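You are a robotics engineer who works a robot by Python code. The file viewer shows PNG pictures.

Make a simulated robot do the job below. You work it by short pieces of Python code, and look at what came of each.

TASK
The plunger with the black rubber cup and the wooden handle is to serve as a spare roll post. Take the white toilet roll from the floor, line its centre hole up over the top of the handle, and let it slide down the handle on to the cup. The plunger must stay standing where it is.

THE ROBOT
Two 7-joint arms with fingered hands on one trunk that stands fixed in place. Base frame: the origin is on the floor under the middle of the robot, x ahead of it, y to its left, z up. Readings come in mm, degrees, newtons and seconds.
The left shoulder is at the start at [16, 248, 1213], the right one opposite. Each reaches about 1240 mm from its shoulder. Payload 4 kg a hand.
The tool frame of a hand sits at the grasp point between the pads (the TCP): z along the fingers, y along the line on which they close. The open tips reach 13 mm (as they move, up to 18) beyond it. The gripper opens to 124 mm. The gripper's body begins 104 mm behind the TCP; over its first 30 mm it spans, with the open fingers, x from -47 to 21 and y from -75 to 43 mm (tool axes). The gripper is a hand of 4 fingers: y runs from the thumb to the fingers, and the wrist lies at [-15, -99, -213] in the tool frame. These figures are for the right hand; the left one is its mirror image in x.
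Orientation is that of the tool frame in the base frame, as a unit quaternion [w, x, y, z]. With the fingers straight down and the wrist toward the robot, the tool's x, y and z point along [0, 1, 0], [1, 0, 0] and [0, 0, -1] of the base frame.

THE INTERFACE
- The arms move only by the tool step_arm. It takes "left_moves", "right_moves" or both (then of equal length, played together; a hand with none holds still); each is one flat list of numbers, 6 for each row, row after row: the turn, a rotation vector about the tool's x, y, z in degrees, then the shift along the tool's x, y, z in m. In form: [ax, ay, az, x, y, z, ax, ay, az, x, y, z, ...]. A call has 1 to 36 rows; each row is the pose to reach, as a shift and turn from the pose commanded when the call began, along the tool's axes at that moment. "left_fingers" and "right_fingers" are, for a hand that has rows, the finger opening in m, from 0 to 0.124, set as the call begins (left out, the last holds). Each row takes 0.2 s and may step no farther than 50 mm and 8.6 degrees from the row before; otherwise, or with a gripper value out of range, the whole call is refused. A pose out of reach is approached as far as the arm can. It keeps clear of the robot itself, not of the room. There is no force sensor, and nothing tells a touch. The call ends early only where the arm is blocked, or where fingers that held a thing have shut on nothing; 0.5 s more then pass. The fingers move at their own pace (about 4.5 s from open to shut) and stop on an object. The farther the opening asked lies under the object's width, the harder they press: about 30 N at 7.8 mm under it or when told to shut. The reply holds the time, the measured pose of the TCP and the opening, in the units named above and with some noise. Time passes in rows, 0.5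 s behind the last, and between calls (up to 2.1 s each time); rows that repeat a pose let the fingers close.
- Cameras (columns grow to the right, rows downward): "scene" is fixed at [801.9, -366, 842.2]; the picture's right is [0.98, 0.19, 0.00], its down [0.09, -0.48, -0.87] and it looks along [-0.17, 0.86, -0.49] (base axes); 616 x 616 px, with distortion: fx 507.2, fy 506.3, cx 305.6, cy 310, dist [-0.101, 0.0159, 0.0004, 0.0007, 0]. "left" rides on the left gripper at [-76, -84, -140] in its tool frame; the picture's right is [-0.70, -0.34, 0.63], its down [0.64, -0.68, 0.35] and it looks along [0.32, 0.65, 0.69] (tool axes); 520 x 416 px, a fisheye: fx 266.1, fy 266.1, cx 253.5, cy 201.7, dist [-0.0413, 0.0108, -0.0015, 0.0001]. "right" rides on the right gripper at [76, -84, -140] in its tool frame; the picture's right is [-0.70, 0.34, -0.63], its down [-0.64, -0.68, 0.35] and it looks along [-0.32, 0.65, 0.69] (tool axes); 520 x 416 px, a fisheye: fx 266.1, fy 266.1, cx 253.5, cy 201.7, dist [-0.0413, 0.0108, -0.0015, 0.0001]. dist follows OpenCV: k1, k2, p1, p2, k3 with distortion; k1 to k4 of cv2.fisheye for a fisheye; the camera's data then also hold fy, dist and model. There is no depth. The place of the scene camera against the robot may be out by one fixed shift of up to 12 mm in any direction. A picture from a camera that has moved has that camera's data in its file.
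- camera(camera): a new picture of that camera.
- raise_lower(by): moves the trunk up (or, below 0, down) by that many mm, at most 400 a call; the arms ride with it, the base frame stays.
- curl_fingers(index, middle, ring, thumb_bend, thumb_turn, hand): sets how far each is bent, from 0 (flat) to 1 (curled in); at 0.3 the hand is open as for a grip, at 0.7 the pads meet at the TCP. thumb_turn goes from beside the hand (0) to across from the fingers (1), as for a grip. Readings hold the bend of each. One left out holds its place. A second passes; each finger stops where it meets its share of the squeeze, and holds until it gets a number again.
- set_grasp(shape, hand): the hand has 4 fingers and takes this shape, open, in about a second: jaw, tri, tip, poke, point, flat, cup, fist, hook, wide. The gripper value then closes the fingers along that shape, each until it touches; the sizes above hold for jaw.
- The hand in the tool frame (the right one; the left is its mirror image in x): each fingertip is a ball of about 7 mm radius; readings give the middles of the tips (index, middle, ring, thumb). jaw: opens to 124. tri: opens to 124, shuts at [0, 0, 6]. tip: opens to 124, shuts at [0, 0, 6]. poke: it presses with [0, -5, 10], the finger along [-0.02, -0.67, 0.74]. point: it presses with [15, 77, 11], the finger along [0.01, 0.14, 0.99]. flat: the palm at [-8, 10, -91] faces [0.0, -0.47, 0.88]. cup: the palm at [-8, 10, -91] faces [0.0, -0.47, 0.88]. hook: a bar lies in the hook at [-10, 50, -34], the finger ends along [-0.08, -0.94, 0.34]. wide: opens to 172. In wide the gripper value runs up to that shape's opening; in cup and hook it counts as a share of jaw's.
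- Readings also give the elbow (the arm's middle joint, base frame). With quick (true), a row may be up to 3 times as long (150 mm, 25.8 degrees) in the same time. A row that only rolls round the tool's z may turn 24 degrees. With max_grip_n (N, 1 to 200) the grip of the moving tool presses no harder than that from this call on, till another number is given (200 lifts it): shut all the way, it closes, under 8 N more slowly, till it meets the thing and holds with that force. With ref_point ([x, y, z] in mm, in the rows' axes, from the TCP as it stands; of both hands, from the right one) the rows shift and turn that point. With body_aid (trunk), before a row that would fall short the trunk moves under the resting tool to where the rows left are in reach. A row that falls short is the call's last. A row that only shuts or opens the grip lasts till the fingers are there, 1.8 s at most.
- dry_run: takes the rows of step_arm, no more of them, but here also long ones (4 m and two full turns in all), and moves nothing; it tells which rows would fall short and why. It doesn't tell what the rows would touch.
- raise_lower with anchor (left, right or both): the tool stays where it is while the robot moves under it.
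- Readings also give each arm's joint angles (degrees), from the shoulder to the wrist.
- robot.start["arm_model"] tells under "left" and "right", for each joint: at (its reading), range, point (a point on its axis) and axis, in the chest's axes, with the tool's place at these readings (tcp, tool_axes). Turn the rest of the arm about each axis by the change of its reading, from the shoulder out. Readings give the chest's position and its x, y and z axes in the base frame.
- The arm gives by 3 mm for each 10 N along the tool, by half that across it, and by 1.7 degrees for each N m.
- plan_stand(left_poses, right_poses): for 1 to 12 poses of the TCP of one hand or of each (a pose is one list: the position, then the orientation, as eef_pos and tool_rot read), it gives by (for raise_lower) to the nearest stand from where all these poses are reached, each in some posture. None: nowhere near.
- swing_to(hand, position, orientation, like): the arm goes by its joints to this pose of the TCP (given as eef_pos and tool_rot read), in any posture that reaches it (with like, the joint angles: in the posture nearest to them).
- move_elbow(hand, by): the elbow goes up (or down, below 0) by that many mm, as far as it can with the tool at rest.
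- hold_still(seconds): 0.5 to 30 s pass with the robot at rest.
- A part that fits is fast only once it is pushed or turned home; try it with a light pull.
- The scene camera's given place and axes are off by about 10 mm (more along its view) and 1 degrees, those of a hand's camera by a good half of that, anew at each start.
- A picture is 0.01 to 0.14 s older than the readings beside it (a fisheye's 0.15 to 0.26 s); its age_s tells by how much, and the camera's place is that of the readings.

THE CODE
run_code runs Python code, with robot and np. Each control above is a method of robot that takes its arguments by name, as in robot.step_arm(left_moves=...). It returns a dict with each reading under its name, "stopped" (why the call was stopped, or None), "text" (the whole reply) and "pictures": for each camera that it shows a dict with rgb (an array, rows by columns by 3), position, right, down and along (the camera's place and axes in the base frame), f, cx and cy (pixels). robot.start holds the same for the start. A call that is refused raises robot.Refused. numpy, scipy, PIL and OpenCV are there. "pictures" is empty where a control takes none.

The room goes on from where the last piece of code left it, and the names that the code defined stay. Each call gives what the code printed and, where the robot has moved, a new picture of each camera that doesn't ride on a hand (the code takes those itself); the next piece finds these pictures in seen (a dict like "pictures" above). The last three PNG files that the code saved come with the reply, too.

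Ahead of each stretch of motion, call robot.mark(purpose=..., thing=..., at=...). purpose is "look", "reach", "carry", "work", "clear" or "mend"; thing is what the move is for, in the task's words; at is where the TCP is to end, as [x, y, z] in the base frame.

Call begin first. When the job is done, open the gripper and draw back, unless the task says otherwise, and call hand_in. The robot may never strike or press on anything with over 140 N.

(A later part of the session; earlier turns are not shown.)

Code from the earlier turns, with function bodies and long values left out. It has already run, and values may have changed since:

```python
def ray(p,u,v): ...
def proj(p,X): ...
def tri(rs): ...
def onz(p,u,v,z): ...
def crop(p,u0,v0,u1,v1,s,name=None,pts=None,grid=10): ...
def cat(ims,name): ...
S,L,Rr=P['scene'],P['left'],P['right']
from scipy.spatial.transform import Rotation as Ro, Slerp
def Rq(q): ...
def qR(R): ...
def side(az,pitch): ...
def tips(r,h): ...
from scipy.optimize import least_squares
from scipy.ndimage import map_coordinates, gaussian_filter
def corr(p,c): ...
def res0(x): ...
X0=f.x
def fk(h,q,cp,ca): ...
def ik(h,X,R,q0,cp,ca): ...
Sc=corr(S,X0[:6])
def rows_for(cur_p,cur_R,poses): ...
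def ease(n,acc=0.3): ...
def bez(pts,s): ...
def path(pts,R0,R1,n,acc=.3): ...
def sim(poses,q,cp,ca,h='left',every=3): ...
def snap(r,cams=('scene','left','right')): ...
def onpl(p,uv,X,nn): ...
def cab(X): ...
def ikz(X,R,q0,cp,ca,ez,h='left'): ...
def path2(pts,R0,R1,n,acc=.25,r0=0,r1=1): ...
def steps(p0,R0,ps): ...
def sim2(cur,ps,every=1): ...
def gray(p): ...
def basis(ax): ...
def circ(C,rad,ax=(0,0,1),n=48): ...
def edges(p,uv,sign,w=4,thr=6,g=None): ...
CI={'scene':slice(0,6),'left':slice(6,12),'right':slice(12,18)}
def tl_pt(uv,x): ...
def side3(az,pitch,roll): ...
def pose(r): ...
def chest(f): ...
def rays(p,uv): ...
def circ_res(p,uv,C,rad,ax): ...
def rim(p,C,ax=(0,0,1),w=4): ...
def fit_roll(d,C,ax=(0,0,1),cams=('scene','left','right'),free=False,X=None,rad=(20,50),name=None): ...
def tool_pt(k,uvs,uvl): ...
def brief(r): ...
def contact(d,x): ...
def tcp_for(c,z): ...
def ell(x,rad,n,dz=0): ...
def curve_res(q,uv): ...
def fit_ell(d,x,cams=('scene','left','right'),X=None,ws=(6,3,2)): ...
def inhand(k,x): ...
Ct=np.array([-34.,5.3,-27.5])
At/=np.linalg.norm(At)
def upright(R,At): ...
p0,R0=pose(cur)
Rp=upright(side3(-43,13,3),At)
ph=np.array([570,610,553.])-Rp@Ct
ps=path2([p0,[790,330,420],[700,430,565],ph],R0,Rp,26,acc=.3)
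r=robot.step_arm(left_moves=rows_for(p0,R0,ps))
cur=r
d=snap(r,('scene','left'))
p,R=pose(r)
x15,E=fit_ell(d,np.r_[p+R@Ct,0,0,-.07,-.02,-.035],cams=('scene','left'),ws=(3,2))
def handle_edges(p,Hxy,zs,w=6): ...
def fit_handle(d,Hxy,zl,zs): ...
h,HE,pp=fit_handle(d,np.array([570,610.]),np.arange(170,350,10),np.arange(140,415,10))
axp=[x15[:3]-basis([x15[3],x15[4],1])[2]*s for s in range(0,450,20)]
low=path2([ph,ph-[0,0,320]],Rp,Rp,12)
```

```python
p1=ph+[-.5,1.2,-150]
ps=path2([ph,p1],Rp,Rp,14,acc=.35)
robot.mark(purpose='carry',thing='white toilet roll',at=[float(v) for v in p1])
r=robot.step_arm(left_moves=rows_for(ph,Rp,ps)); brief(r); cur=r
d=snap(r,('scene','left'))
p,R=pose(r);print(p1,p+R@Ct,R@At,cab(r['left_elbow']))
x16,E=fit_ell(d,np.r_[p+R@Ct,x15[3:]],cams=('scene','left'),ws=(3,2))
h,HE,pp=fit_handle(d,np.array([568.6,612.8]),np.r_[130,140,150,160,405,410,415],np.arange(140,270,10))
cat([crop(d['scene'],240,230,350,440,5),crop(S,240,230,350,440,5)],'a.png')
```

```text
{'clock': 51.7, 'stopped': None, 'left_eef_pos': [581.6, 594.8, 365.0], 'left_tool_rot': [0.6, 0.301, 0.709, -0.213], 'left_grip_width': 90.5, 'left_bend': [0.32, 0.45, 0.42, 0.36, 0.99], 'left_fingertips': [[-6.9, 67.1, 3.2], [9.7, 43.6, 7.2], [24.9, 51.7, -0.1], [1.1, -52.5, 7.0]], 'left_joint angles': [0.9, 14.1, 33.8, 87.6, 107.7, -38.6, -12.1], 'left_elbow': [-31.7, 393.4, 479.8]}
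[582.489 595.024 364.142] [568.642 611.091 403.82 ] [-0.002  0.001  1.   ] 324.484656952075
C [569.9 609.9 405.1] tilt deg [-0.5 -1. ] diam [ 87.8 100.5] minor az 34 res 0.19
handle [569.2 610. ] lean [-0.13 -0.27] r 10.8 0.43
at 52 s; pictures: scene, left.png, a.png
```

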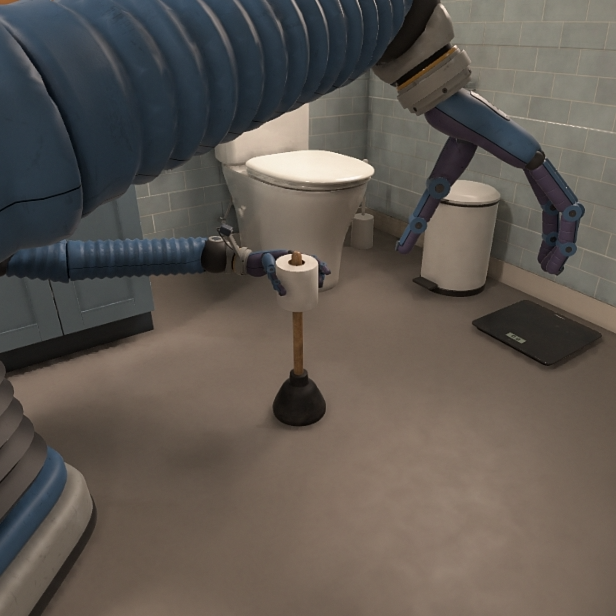

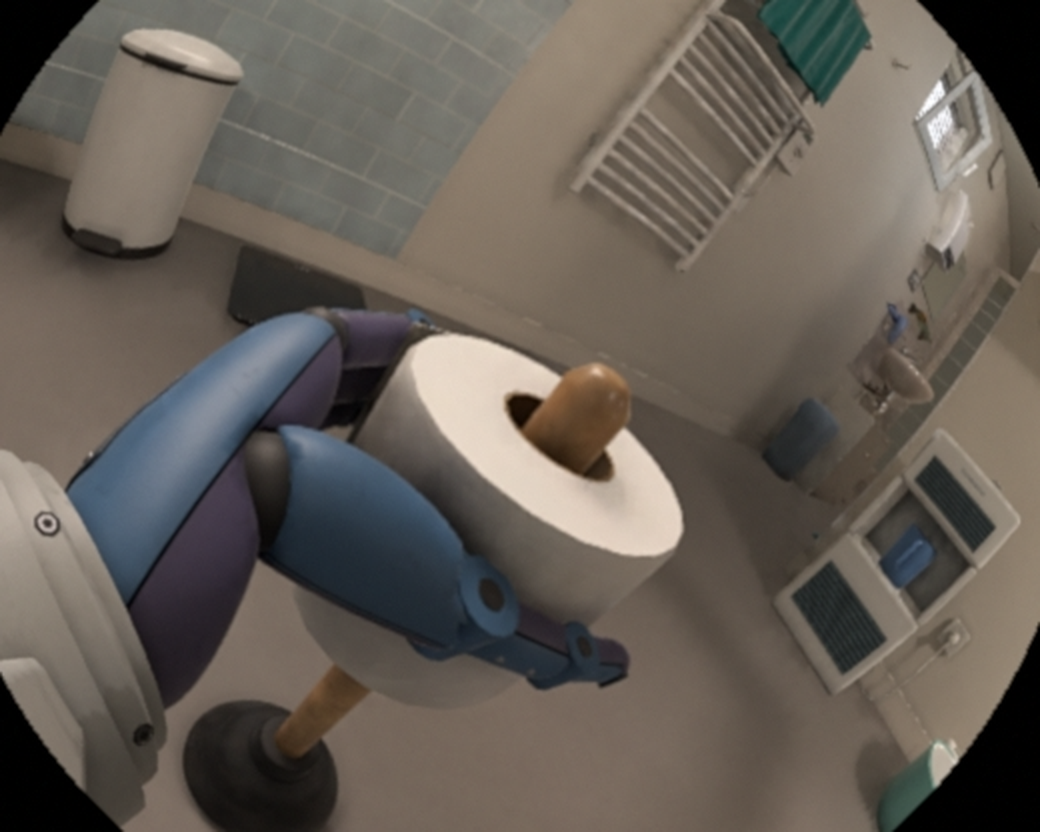

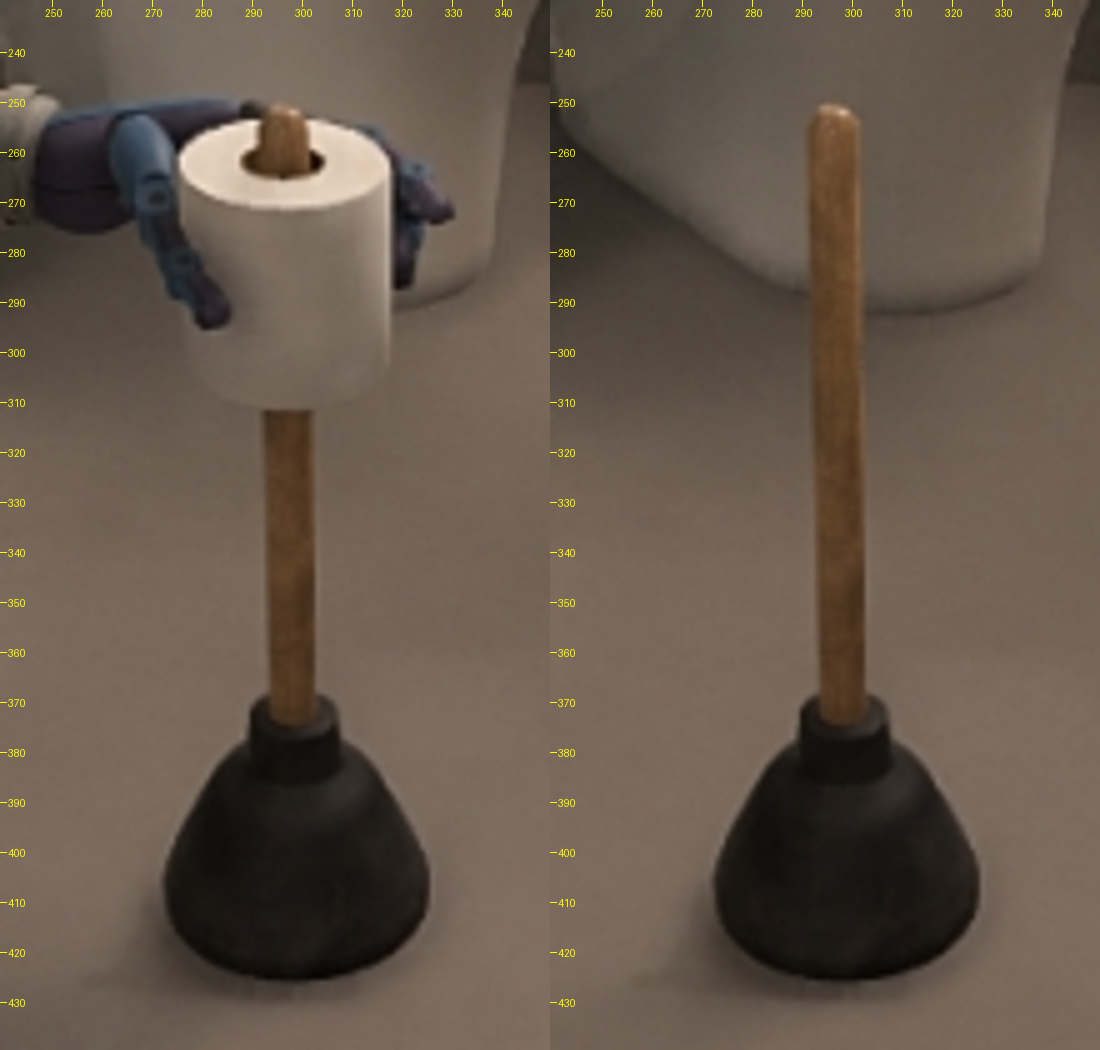

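```python
p2=p1+[-.5,1.0,-175]
ps=path2([p1,p2],Rp,Rp,13,acc=.35)
dr=robot.dry_run(left_moves=rows_for(p1,Rp,ps));print(dr['text'])
if 'every row is in reach' in dr:
    robot.mark(purpose='carry',thing='white toilet roll',at=[float(v) for v in p2])
    r=robot.step_arm(left_moves=rows_for(p1,Rp,ps)); brief(r); cur=r
    d=snap(r,('scene','left'))
    p,R=pose(r);print(p2,p+R@Ct,R@At,cab(r['left_elbow']))
    cat([crop(d['scene'],240,230,350,440,5),crop(S,240,230,350,440,5)],'a.png')
```

```text
every row is in reach
left fingertips at the last pose, as now bent (base frame): [[630.0, 642.0, 200.0], [616.0, 626.0, 181.0], [614.0, 638.0, 168.0], [551.0, 554.0, 184.0]]
{'clock': 54.8, 'stopped': None, 'left_eef_pos': [582.5, 597.3, 188.8], 'left_tool_rot': [0.601, 0.302, 0.709, -0.213], 'left_grip_width': 90.5, 'left_bend': [0.32, 0.45, 0.42, 0.36, 0.99], 'left_fingertips': [[-6.9, 67.1, 3.2], [9.7, 43.6, 7.2], [24.9, 51.7, -0.1], [1.1, -52.5, 7.0]], 'left_joint angles': [12.8, 11.5, 38.8, 57.0, 116.2, -51.6, -39.3], 'left_elbow': [71.0, 373.4, 463.8]}
[581.989 596.024 189.142] [569.486 613.581 227.606] [-0.003  0.001  1.   ] 411.31952109223784
at 55 s; pictures: scene, left.png, a.png
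```

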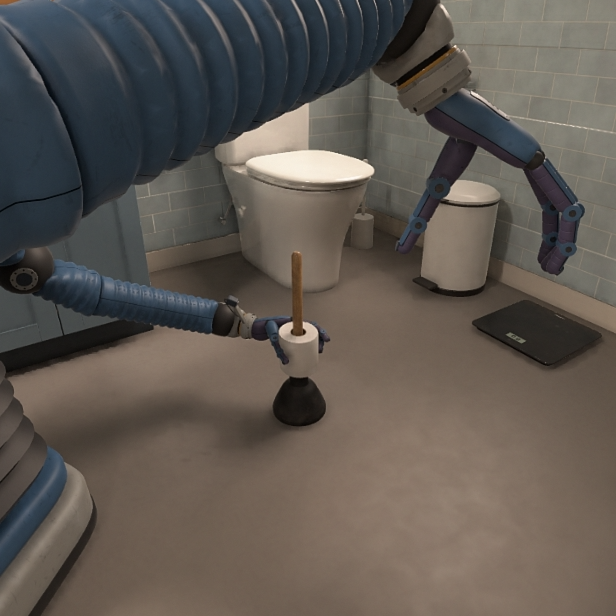

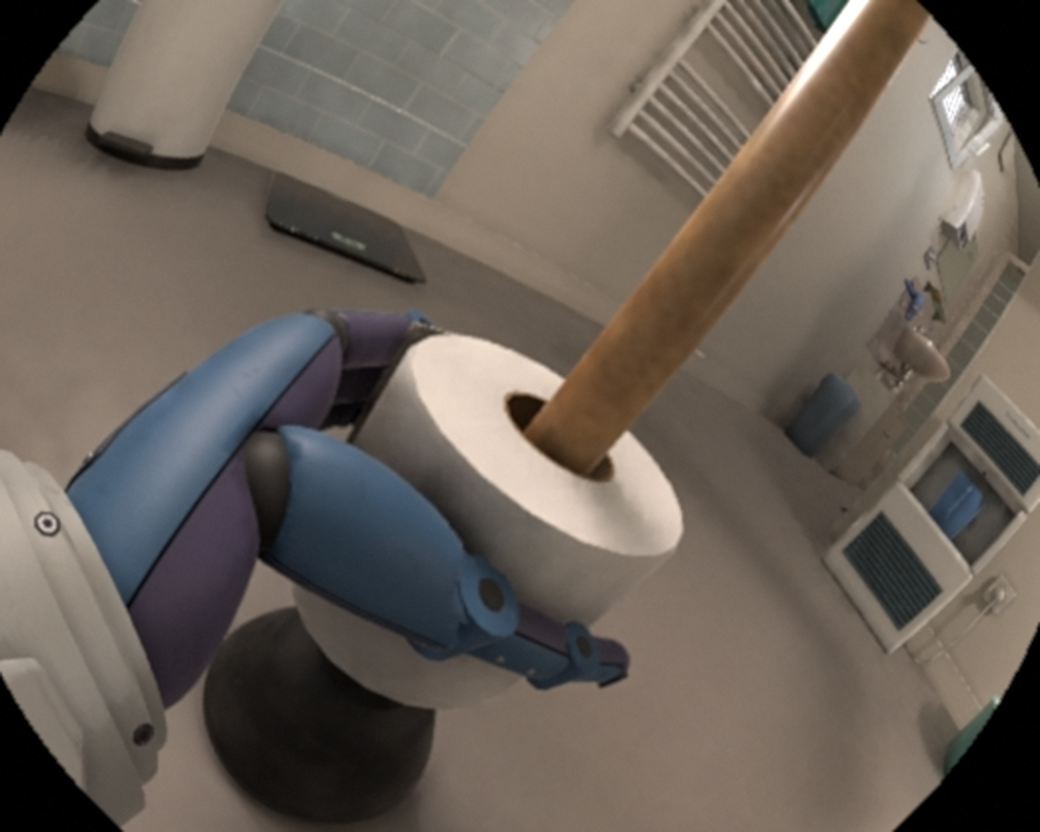

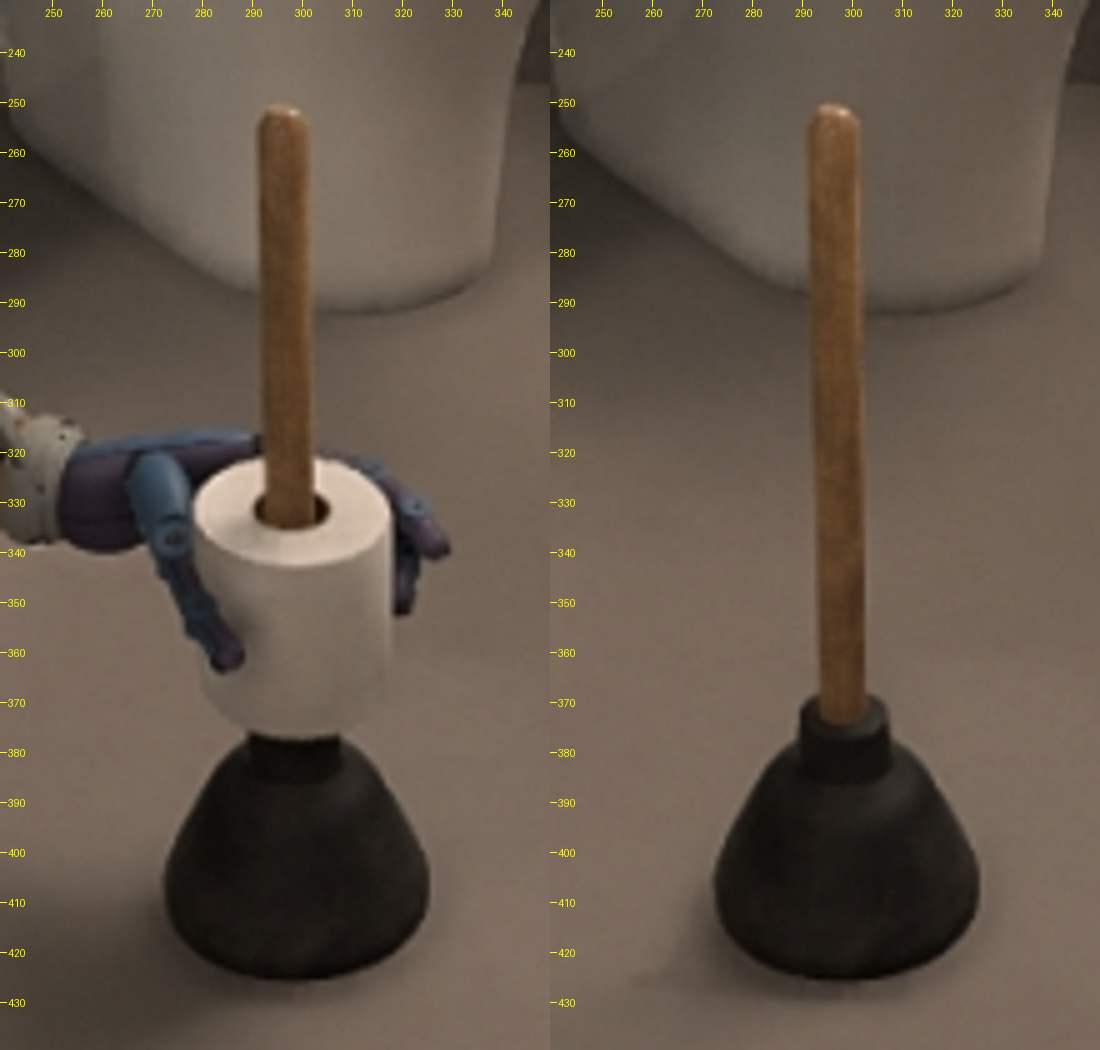

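```python
h2=np.array([np.cos(np.radians(-43)),np.sin(np.radians(-43)),0]);y2=np.array([-h2[1],h2[0],0])
dv=-8*y2-7*h2
p3=p2+dv
ps=[(p2+dv*s,Rp) for s in [.03,.1,.18,.27,.38,.52,.7,.87,1]]
robot.mark(purpose='clear',thing='white toilet roll',at=[float(v) for v in p3])
r=robot.step_arm(left_moves=rows_for(p2,Rp,ps),left_fingers=0.16); brief(r); cur=r
d=snap(r,('scene','left'))
cat([crop(d['scene'],240,230,350,440,5),crop(S,240,230,350,440,5)],'a.png')
p4=p3-125*h2-30*y2+[0,0,25]
ps=path2([p3,p4],Rp,Rp,9,acc=.4);sim2(cur,ps,2)
```

```text
{'clock': 58.5, 'stopped': None, 'left_eef_pos': [570.3, 596.0, 189.3], 'left_tool_rot': [0.6, 0.301, 0.71, -0.213], 'left_grip_width': 159.5, 'left_bend': [0.21, 0.22, 0.2, 0.42, 0.97], 'left_fingertips': [[-7.9, 87.1, -7.7], [9.3, 86.6, -8.2], [26.2, 88.0, -12.8], [-0.1, -87.1, -9.9]], 'left_joint angles': [11.6, 11.2, 39.2, 58.1, 116.2, -51.9, -39.0], 'left_elbow': [56.7, 368.7, 463.1]}
0 [568. 597. 190.] [ 11.  11.  39.  59. 116. -52. -39.] 0.0 E [ 54. 368. 463.] cab 403 dist 303 W [345. 665. 216.]
2 [542. 612. 196.] [  9.  12.  40.  60. 117. -53. -38.] 0.0 E [ 35. 373. 465.] cab 386 dist 286 W [319. 680. 222.]
4 [507. 632. 204.] [  6.  12.  42.  62. 118. -55. -37.] 0.0 E [ 10. 380. 469.] cab 363 dist 263 W [284. 700. 230.]
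6 [474. 650. 211.] [  4.  13.  43.  62. 119. -56. -36.] 0.0 E [-11. 388. 473.] cab 343 dist 243 W [251. 719. 237.]
8 [460. 658. 214.] [  3.  13.  44.  63. 119. -57. -36.] 0.0 E [-20. 391. 476.] cab 335 dist 235 W [237. 727. 240.]
at 59 s; pictures: scene, left.png, a.png
```

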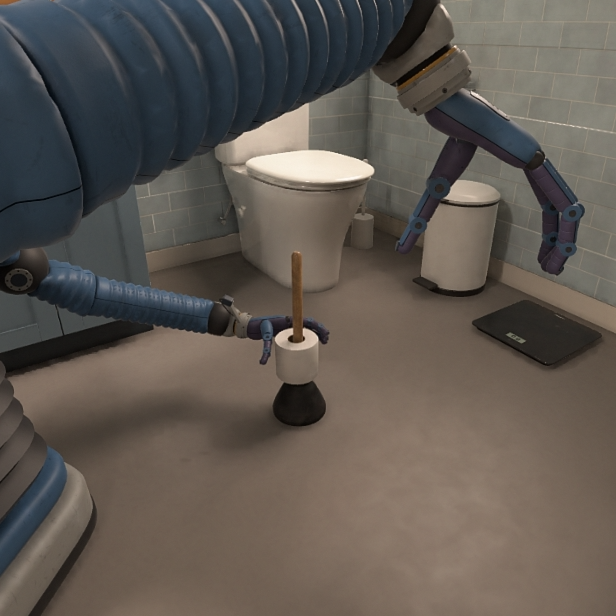

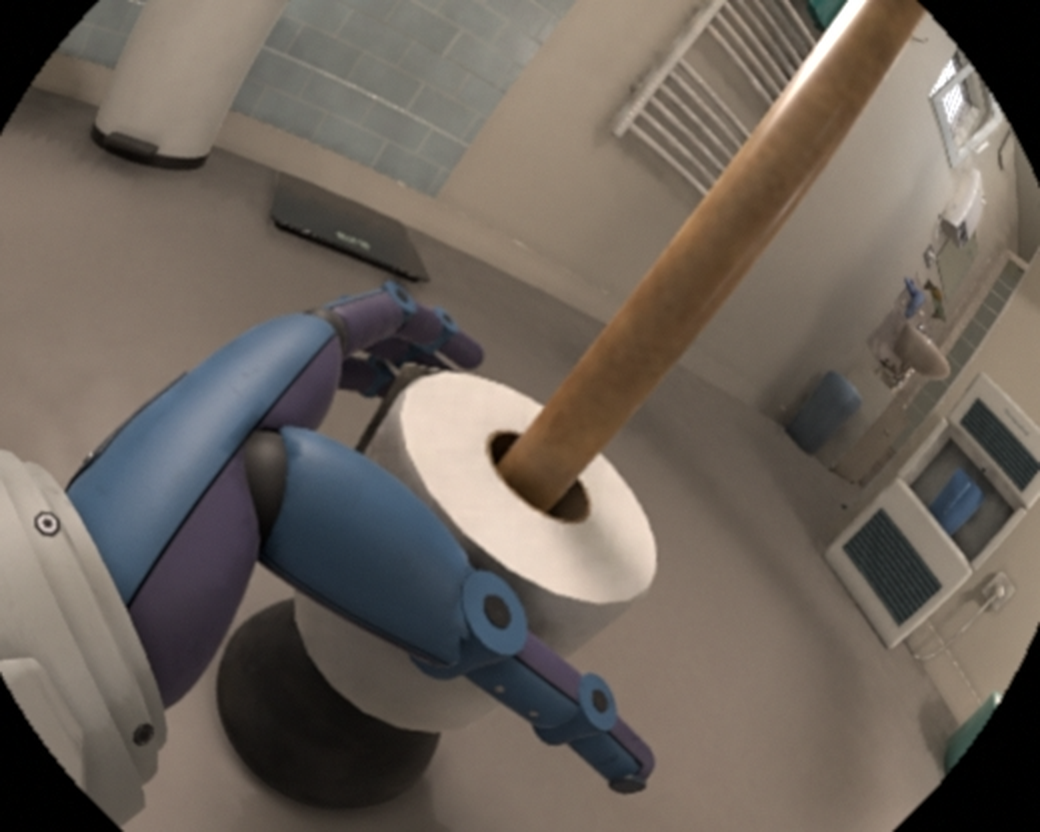

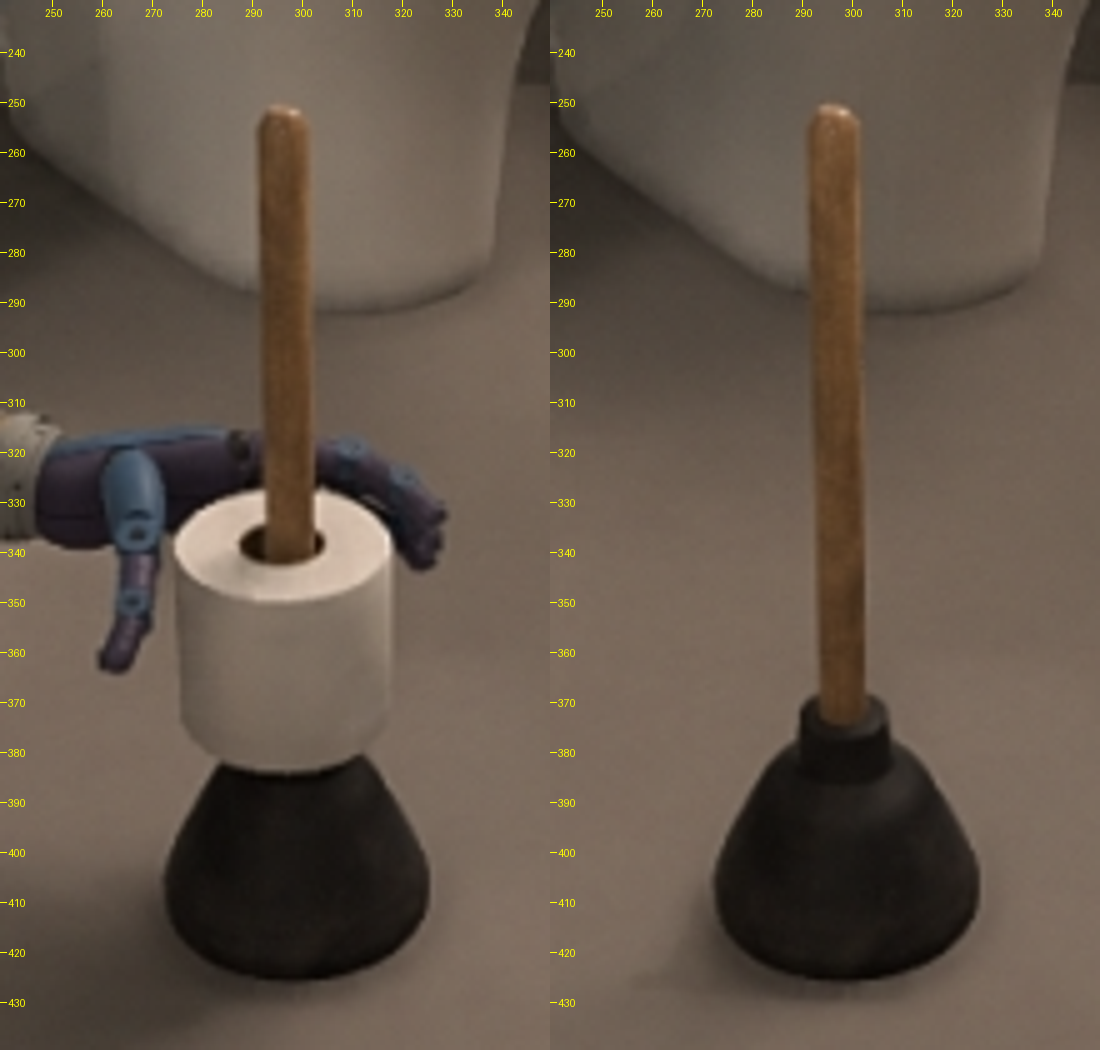

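```python
p4=p3-165*h2-70*y2+[0,0,40]
ps=path2([p3,p3-100*h2-12*y2+[0,0,10],p4],Rp,Rp,11,acc=.4);sim2(cur,ps,5)
dr=robot.dry_run(left_moves=rows_for(p3,Rp,ps));print(dr['text'])
if 'every row is in reach' in dr:
    robot.mark(purpose='clear',thing='white toilet roll',at=[float(v) for v in p4])
    r=robot.step_arm(left_moves=rows_for(p3,Rp,ps),left_fingers=0.172); brief(r); cur=r
    d=snap(r,('scene','left'))
    cat([crop(d['scene'],240,230,350,440,5),crop(S,240,230,350,440,5)],'a.png')
    print(fit_roll(d,[567,610,209],cams=('scene','left'))[:2])
```

```text
0 [568. 597. 190.] [ 11.  11.  39.  58. 116. -52. -39.] 0.0 E [ 55. 368. 463.] cab 404 dist 304 W [345. 666. 216.]
5 [480. 643. 206.] [  4.  13.  43.  62. 119. -56. -37.] 0.0 E [ -7. 384. 472.] cab 349 dist 249 W [257. 711. 232.]
10 [403. 656. 229.] [ -2.  12.  46.  68. 121. -58. -34.] 0.0 E [-68. 377. 482.] cab 310 dist 210 W [180. 725. 255.]
every row is in reach
left fingertips at the last pose, as now bent (base frame): [[457.0, 724.0, 243.0], [456.0, 727.0, 227.0], [451.0, 734.0, 211.0], [336.0, 600.0, 226.0]]
{'clock': 61.1, 'stopped': None, 'left_eef_pos': [402.0, 658.9, 228.3], 'left_tool_rot': [0.6, 0.301, 0.71, -0.213], 'left_grip_width': 171.6, 'left_bend': [0.17, 0.19, 0.17, 0.43, 0.97], 'left_fingertips': [[-8.7, 92.9, -12.2], [8.6, 93.5, -12.0], [26.1, 93.8, -16.8], [0.0, -90.3, -14.5]], 'left_joint angles': [-2.3, 11.9, 46.1, 67.8, 120.4, -58.9, -34.3], 'left_elbow': [-66.7, 381.5, 481.4]}
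(array([566.828, 609.475, 210.903,  -0.007,  -0.001,  20.   ,  50.   ]), np.float64(0.19483933197136005))
at 61 s; pictures: scene, left.png, a.png
```

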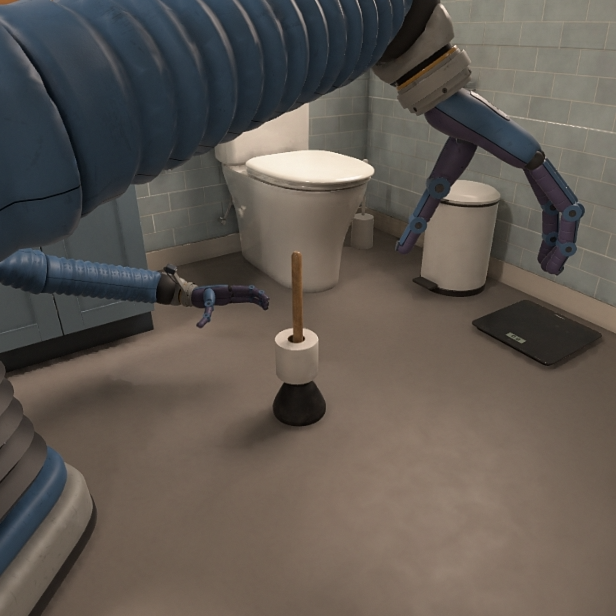

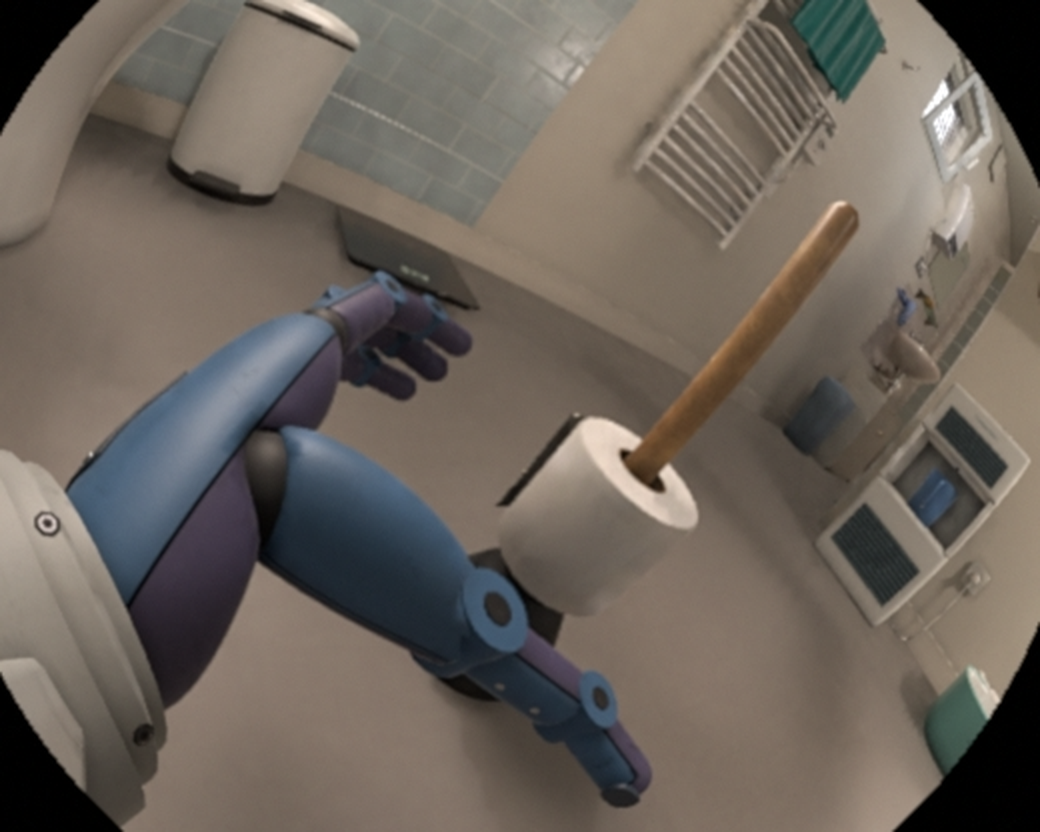

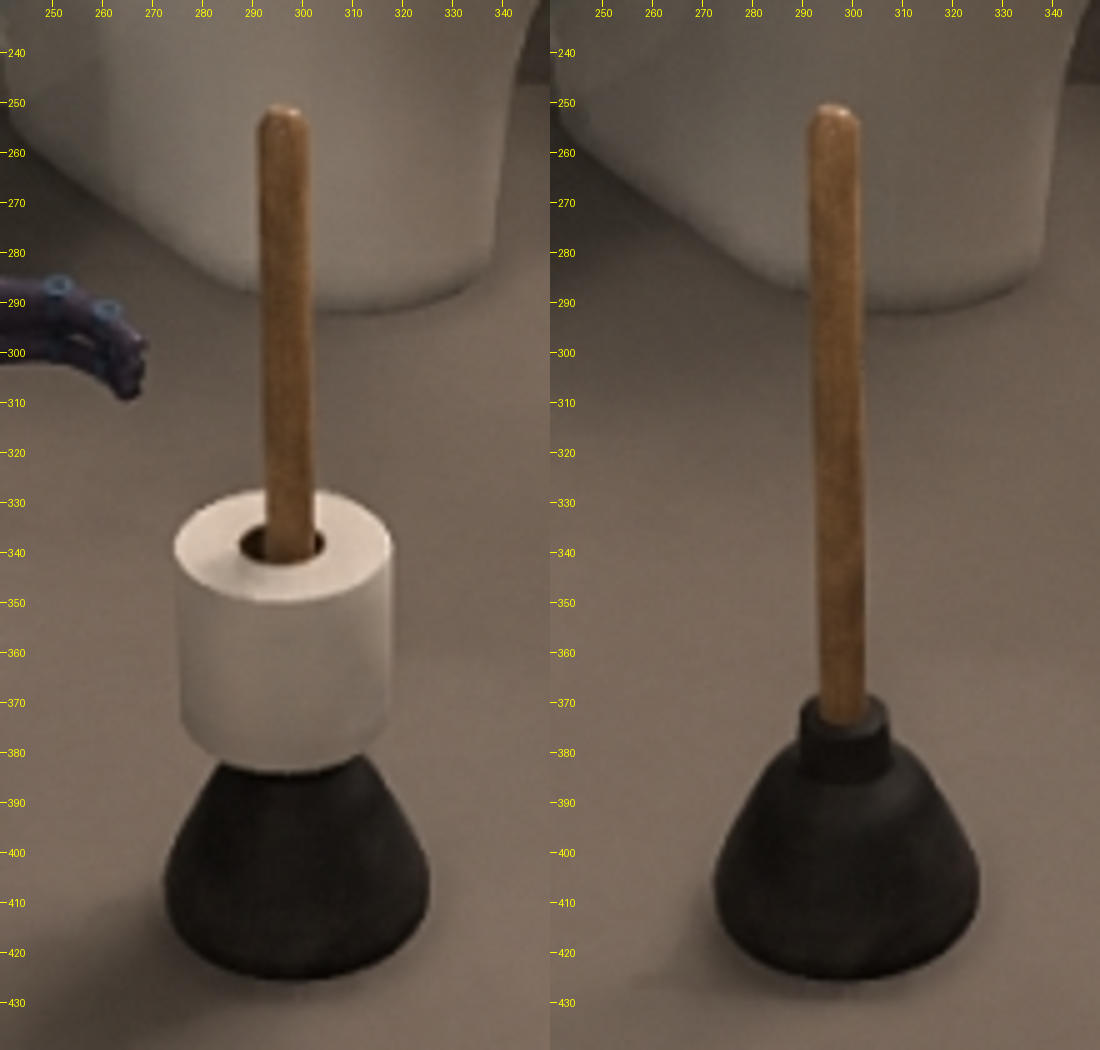

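Request:
hand_in()

```text
Handed in.
```

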